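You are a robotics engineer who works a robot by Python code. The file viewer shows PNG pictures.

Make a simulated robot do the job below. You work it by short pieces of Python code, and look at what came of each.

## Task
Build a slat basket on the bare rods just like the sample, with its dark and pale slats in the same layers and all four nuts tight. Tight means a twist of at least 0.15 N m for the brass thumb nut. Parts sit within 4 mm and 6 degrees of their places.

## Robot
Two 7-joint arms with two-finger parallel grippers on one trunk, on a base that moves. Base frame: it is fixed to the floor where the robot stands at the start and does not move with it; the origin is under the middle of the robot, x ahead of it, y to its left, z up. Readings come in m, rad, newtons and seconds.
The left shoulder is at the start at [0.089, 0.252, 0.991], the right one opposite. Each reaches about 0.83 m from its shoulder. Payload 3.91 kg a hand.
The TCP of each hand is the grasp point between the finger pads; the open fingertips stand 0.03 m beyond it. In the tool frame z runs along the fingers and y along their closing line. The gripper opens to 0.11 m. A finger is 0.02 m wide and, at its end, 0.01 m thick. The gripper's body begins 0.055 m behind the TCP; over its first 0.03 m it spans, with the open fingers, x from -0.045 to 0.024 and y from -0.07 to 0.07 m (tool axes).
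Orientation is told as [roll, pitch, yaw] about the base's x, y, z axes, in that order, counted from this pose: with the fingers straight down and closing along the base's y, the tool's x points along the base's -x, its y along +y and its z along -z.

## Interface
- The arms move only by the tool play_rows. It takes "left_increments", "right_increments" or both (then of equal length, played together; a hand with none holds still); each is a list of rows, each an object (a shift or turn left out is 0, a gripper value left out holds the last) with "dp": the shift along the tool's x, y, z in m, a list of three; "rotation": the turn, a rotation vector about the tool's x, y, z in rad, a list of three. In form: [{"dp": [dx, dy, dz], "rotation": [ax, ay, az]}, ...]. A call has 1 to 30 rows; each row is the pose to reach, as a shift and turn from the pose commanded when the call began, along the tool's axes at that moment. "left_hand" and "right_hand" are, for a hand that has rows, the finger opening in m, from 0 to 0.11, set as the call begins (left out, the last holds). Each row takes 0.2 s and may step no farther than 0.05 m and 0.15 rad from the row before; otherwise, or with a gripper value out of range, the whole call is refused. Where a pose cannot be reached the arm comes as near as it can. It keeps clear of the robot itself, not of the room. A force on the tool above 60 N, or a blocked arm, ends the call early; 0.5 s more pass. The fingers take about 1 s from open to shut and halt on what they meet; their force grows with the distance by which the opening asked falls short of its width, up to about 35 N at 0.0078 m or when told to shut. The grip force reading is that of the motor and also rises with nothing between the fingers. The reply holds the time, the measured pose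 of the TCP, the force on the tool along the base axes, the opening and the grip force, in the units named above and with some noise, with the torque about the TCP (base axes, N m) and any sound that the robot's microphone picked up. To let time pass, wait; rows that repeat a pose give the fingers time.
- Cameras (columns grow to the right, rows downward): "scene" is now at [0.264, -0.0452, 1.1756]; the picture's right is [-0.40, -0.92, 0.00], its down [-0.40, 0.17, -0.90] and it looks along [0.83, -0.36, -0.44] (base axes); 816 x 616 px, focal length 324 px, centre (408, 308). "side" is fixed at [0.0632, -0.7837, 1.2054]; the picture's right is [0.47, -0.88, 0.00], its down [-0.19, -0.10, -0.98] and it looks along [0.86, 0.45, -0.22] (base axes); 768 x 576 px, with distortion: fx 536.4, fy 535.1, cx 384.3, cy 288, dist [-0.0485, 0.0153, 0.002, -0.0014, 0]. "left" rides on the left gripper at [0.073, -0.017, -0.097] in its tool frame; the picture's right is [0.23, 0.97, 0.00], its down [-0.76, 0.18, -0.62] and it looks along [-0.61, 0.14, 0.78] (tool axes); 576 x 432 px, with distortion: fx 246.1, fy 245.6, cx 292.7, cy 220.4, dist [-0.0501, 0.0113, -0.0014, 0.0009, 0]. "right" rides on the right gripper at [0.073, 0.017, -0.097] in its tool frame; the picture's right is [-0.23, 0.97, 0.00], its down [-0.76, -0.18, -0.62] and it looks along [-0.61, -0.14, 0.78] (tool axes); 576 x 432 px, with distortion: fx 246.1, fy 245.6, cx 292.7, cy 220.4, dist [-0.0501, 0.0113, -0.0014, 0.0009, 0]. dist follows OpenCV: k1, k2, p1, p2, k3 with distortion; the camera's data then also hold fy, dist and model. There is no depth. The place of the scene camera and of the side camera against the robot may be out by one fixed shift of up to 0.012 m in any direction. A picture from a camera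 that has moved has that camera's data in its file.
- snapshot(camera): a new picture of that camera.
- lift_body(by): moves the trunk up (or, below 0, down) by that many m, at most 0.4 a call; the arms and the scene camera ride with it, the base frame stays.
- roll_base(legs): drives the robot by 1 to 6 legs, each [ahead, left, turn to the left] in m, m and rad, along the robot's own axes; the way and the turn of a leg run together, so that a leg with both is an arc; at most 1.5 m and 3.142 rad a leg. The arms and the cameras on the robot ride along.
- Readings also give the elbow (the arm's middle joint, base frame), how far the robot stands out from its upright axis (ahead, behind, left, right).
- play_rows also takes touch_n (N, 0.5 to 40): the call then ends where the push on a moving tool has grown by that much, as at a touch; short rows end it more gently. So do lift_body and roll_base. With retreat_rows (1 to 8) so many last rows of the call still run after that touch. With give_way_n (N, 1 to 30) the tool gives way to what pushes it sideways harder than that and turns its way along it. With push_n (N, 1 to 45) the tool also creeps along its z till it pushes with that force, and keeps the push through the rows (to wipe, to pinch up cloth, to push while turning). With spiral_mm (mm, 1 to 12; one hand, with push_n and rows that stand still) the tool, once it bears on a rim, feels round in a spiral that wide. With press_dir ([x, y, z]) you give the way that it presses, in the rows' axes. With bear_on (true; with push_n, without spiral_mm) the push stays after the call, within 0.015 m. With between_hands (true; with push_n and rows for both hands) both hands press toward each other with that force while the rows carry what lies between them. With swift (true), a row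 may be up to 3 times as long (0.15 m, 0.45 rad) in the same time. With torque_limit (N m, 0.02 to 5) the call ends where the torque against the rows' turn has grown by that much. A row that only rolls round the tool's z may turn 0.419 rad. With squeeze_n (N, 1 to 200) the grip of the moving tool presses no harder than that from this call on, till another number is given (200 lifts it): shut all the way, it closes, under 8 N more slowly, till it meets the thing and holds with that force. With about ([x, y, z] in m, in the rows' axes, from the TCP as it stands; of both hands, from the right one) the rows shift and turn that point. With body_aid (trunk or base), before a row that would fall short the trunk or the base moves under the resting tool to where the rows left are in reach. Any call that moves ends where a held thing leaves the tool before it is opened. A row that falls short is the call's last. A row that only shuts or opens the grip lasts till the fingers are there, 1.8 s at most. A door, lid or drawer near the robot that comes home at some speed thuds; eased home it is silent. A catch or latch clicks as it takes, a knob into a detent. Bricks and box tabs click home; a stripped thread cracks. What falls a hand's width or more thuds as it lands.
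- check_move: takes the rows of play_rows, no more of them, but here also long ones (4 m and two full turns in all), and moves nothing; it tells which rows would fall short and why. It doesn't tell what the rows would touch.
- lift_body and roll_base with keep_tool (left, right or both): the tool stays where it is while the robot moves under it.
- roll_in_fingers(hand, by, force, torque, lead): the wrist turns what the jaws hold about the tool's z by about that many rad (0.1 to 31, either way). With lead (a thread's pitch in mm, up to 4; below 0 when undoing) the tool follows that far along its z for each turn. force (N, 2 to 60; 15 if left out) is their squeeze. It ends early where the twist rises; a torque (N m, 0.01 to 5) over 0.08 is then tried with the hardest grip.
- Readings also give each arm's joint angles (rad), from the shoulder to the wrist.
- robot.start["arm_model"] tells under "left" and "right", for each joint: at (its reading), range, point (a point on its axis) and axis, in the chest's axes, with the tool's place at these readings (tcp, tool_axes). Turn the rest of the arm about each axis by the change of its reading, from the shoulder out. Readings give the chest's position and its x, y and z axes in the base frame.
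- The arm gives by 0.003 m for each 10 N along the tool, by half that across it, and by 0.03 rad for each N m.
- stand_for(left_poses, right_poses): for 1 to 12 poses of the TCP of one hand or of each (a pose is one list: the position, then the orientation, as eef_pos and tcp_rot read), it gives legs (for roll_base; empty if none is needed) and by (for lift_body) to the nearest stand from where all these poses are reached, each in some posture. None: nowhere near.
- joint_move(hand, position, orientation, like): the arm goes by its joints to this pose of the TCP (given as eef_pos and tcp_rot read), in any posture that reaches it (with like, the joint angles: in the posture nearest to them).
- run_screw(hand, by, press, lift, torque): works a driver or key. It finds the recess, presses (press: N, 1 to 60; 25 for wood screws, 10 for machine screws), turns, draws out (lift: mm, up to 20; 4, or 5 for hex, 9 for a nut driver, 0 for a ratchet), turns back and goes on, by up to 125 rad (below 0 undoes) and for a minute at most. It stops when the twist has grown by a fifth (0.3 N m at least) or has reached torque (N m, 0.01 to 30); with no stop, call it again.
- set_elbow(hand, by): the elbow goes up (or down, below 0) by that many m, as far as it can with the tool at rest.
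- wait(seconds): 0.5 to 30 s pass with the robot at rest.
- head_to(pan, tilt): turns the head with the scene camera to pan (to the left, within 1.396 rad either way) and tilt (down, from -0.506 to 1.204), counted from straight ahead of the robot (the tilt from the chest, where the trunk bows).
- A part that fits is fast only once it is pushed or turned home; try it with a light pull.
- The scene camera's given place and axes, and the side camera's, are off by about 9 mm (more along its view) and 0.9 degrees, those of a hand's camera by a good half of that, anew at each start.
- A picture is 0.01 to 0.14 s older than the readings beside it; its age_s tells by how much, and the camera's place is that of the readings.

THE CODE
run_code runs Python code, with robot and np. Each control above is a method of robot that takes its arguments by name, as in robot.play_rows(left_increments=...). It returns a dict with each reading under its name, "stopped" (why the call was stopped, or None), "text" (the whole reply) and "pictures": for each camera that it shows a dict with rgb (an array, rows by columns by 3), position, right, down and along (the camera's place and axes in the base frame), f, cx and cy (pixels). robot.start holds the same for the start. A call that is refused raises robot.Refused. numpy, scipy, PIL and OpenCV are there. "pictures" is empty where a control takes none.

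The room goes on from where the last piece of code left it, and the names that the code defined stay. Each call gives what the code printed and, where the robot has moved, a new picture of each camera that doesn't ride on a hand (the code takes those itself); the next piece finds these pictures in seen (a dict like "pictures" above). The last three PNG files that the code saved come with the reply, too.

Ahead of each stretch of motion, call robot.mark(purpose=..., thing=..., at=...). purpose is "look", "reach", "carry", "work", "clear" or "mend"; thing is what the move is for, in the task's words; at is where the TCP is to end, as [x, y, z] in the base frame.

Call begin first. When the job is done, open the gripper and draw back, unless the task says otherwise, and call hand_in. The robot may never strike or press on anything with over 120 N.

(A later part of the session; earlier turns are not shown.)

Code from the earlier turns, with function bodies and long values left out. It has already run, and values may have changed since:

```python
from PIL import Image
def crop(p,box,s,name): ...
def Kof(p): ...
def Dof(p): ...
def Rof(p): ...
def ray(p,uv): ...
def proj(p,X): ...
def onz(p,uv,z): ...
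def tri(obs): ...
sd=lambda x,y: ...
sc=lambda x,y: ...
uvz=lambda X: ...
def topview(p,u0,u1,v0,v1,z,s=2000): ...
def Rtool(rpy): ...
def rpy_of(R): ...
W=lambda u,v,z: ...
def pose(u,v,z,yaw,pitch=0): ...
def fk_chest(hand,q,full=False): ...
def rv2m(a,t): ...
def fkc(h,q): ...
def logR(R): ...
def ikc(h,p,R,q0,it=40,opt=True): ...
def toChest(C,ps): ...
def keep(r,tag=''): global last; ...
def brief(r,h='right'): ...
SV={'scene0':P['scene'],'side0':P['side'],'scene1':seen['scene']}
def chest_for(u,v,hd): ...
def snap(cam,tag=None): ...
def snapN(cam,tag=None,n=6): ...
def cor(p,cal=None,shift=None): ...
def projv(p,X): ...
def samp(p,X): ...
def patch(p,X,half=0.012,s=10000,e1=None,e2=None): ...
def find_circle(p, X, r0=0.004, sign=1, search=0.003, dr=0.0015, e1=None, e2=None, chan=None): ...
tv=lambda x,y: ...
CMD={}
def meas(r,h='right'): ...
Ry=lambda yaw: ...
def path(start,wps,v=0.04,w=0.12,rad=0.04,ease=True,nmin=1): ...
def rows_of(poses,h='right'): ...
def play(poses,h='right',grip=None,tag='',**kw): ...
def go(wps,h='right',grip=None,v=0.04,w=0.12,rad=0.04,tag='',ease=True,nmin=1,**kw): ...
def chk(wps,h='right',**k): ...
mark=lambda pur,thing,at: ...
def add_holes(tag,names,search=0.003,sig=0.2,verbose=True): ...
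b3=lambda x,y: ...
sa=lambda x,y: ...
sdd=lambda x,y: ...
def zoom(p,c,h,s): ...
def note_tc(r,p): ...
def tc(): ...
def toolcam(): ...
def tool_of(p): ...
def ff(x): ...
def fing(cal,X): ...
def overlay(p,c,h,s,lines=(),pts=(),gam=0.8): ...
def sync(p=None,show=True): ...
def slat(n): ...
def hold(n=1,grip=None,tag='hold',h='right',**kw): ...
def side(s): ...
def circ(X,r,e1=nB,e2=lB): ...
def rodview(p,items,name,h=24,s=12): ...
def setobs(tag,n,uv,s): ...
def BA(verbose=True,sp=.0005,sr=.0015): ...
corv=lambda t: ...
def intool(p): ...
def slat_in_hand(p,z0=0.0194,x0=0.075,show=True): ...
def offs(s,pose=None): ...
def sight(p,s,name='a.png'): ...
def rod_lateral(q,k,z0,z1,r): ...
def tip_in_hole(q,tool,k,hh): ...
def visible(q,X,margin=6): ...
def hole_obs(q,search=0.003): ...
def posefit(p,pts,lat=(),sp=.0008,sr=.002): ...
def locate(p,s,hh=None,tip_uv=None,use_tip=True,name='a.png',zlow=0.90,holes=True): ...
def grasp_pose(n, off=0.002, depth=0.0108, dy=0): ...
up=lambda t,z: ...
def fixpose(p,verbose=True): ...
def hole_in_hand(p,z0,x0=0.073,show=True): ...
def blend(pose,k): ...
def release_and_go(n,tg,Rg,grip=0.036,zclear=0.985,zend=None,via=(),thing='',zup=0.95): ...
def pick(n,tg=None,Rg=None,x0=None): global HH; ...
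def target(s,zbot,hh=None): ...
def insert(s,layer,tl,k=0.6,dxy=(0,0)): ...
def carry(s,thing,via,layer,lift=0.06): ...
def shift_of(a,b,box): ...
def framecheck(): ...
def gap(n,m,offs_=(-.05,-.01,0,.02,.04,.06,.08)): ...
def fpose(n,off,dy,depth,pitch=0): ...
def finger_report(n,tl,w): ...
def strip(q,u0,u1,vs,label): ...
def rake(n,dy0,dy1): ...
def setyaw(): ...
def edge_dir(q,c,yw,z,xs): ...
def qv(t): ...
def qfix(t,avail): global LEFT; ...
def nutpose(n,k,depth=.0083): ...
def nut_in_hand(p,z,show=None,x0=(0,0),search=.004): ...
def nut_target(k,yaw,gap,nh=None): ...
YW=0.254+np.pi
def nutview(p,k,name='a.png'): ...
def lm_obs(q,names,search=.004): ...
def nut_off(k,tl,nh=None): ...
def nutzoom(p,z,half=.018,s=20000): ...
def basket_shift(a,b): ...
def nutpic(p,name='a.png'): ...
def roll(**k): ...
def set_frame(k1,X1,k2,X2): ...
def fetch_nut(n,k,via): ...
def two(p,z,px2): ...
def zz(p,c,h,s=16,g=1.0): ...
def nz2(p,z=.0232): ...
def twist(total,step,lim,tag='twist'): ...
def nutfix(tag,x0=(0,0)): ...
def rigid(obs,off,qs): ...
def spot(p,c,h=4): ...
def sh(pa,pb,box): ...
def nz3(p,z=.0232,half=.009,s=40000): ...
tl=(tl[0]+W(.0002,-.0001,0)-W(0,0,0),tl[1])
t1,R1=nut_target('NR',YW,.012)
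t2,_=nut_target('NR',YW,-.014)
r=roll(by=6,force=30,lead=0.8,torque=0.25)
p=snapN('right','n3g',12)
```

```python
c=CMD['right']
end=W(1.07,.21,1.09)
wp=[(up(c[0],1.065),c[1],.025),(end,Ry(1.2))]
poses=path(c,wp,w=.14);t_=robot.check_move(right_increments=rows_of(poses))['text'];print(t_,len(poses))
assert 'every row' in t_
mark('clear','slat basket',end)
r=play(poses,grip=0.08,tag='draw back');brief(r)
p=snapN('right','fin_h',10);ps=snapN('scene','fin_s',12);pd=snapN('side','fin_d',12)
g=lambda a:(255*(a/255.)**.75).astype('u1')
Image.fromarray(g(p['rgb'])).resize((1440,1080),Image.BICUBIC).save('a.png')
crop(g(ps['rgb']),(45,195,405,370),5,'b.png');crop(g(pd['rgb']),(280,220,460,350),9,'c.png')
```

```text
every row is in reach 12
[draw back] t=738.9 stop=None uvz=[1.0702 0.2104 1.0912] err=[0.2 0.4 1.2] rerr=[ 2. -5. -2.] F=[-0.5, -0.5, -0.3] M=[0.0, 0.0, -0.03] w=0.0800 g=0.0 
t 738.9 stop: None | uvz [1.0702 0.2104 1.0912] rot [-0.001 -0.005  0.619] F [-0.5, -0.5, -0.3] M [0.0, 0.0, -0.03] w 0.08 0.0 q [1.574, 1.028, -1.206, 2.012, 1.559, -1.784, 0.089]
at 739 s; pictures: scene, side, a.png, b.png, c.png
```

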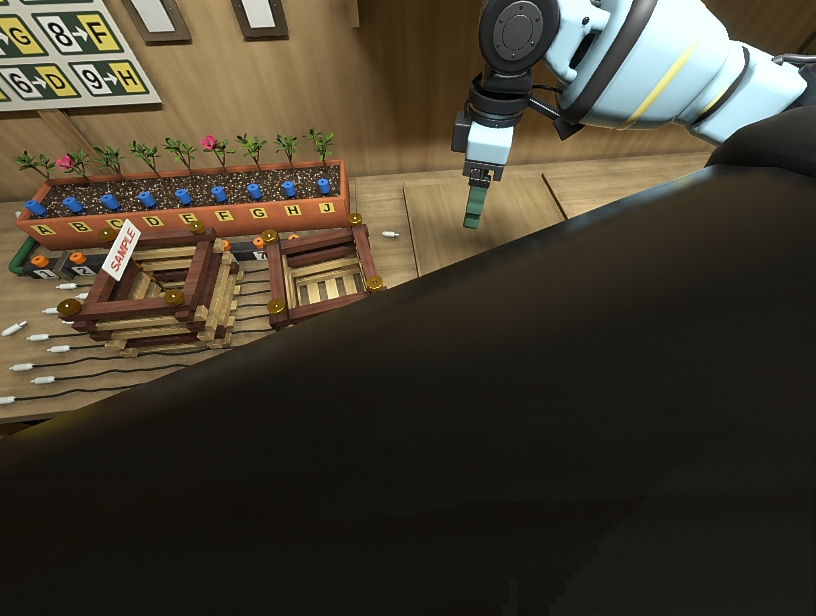

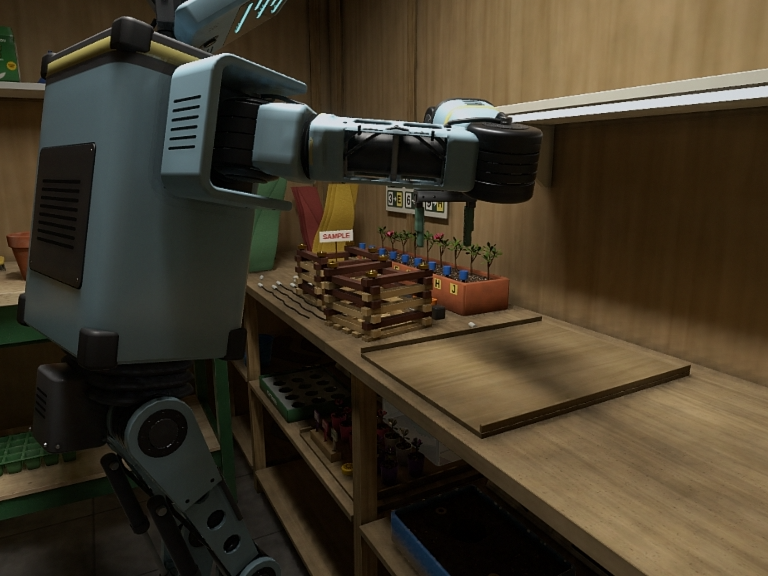

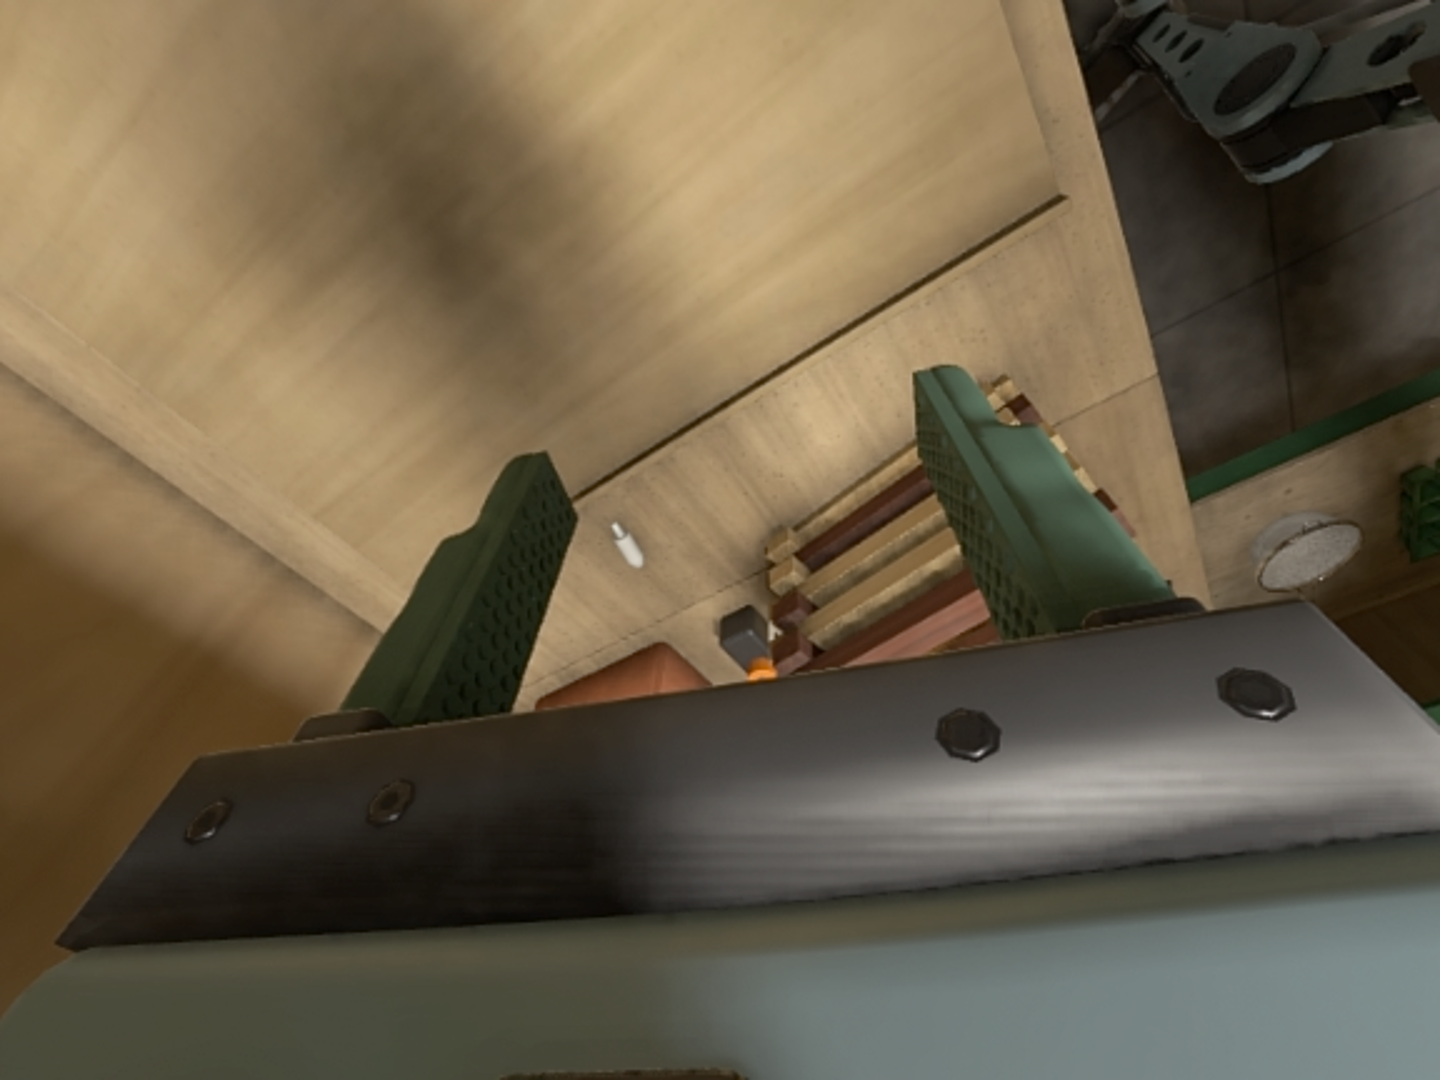

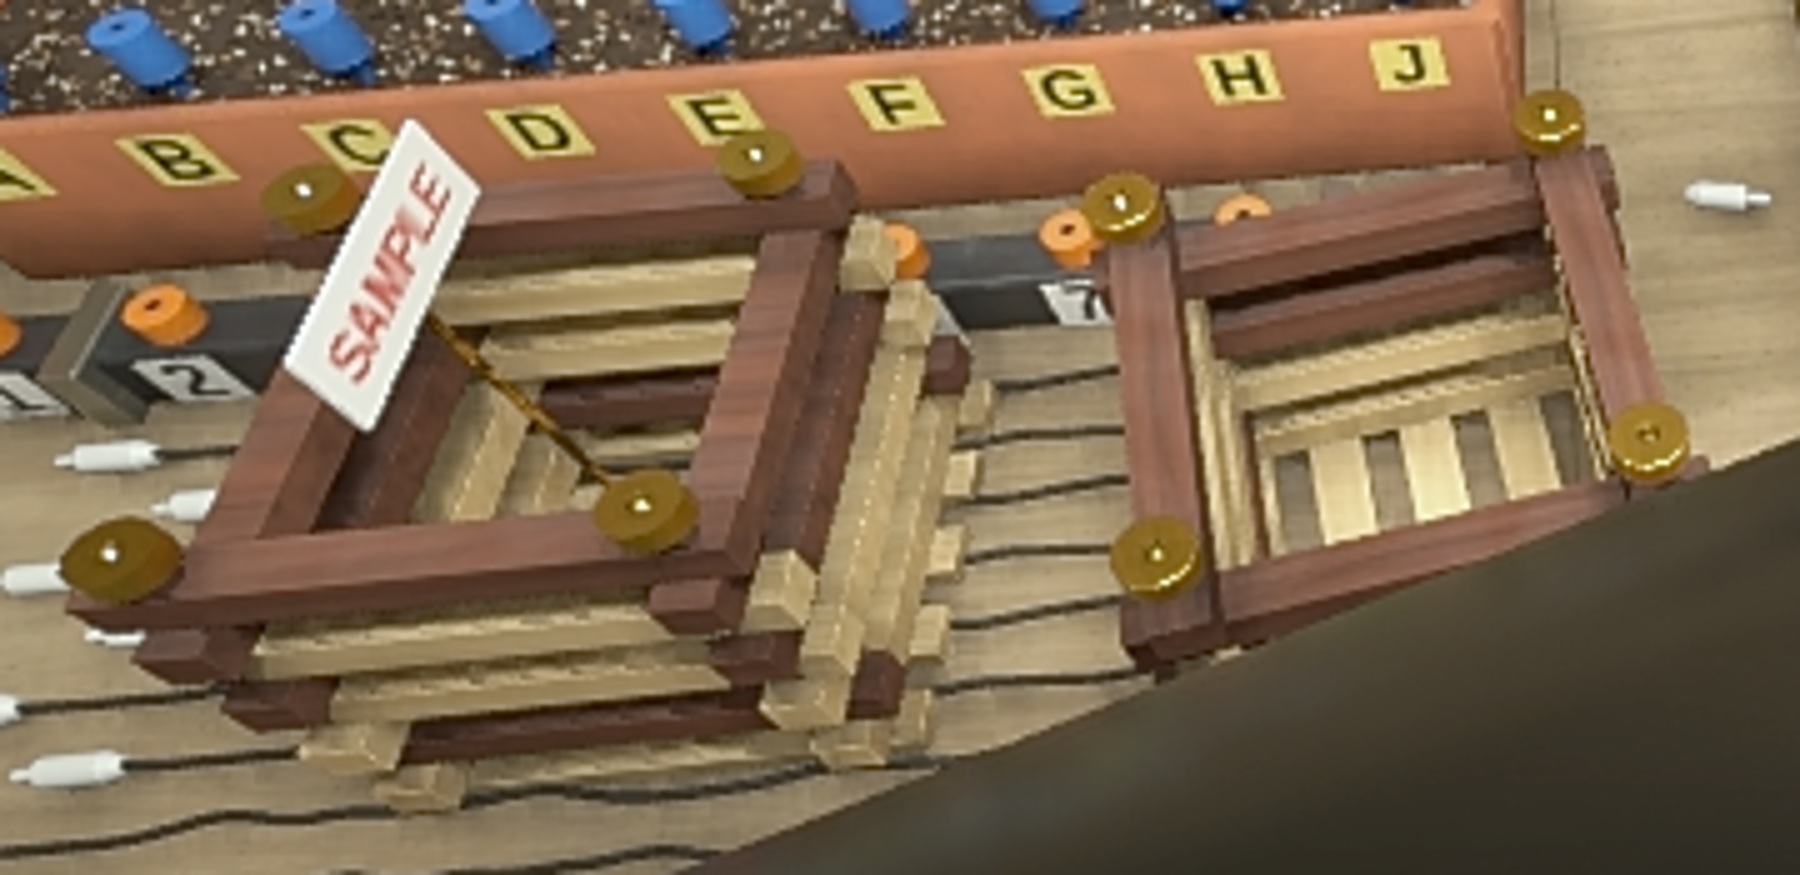

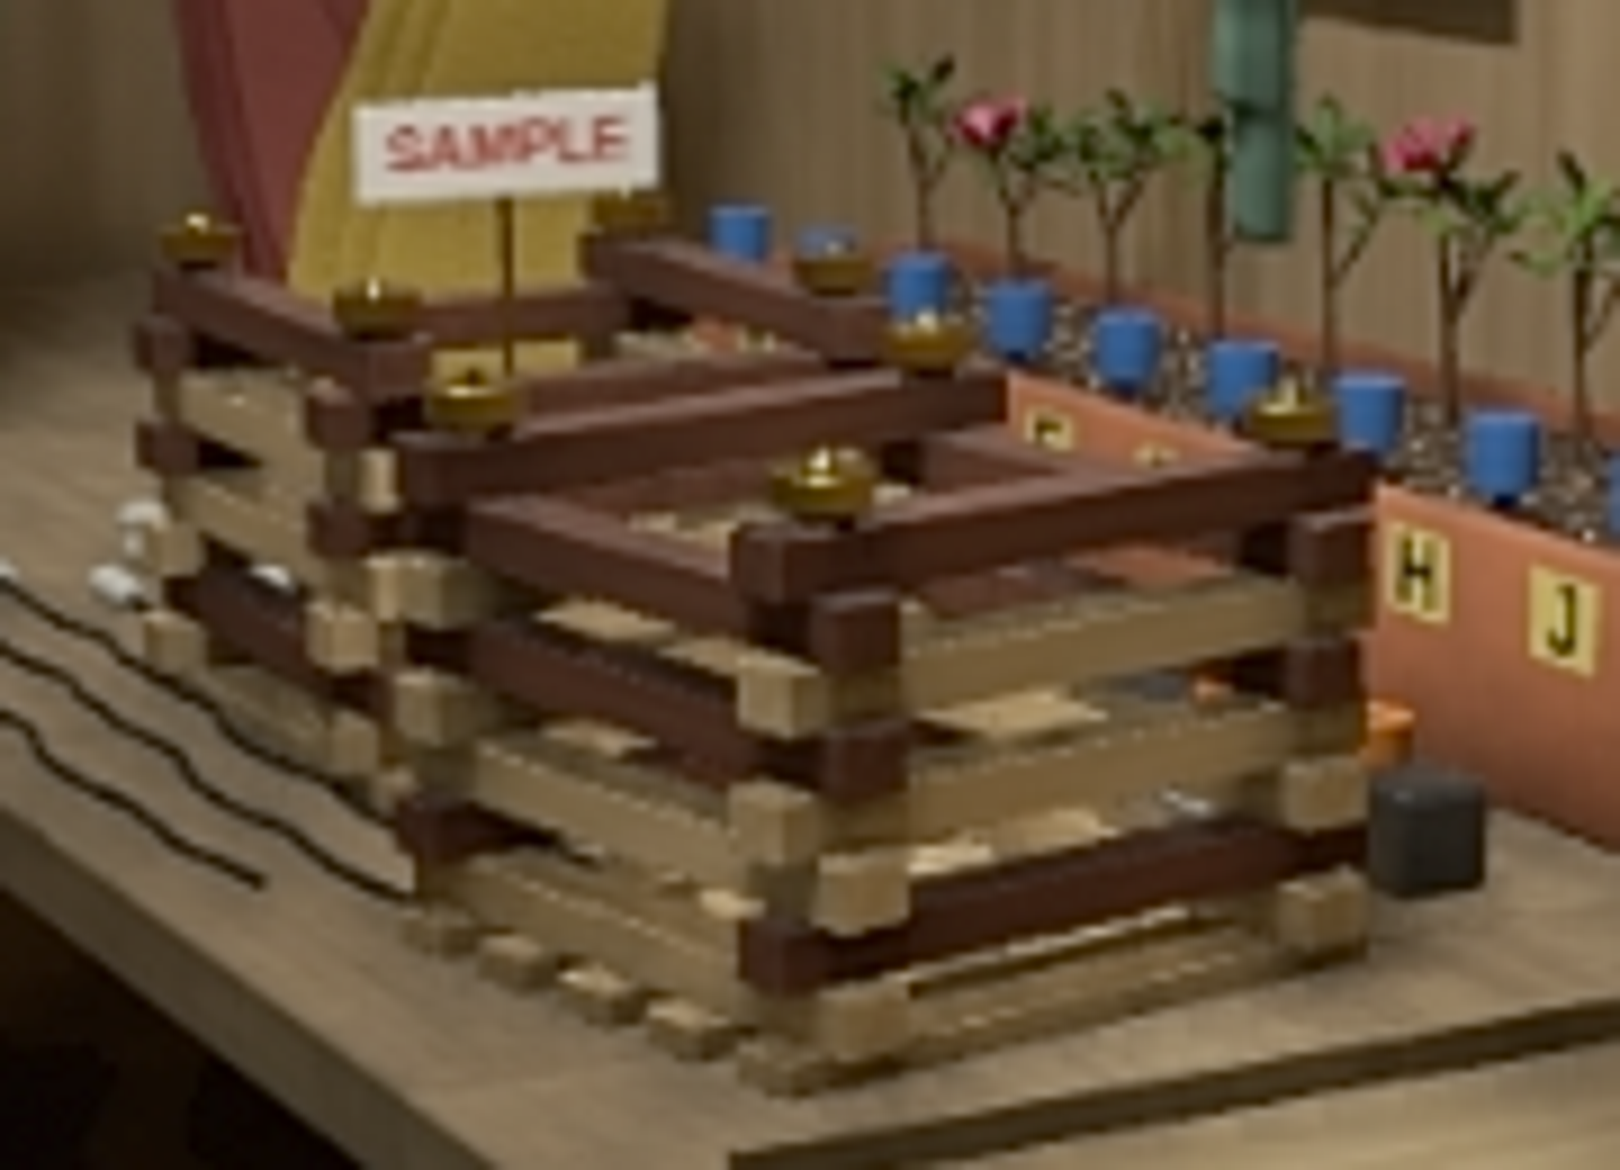

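Request:
hand_in()

```text
Handed in.
```

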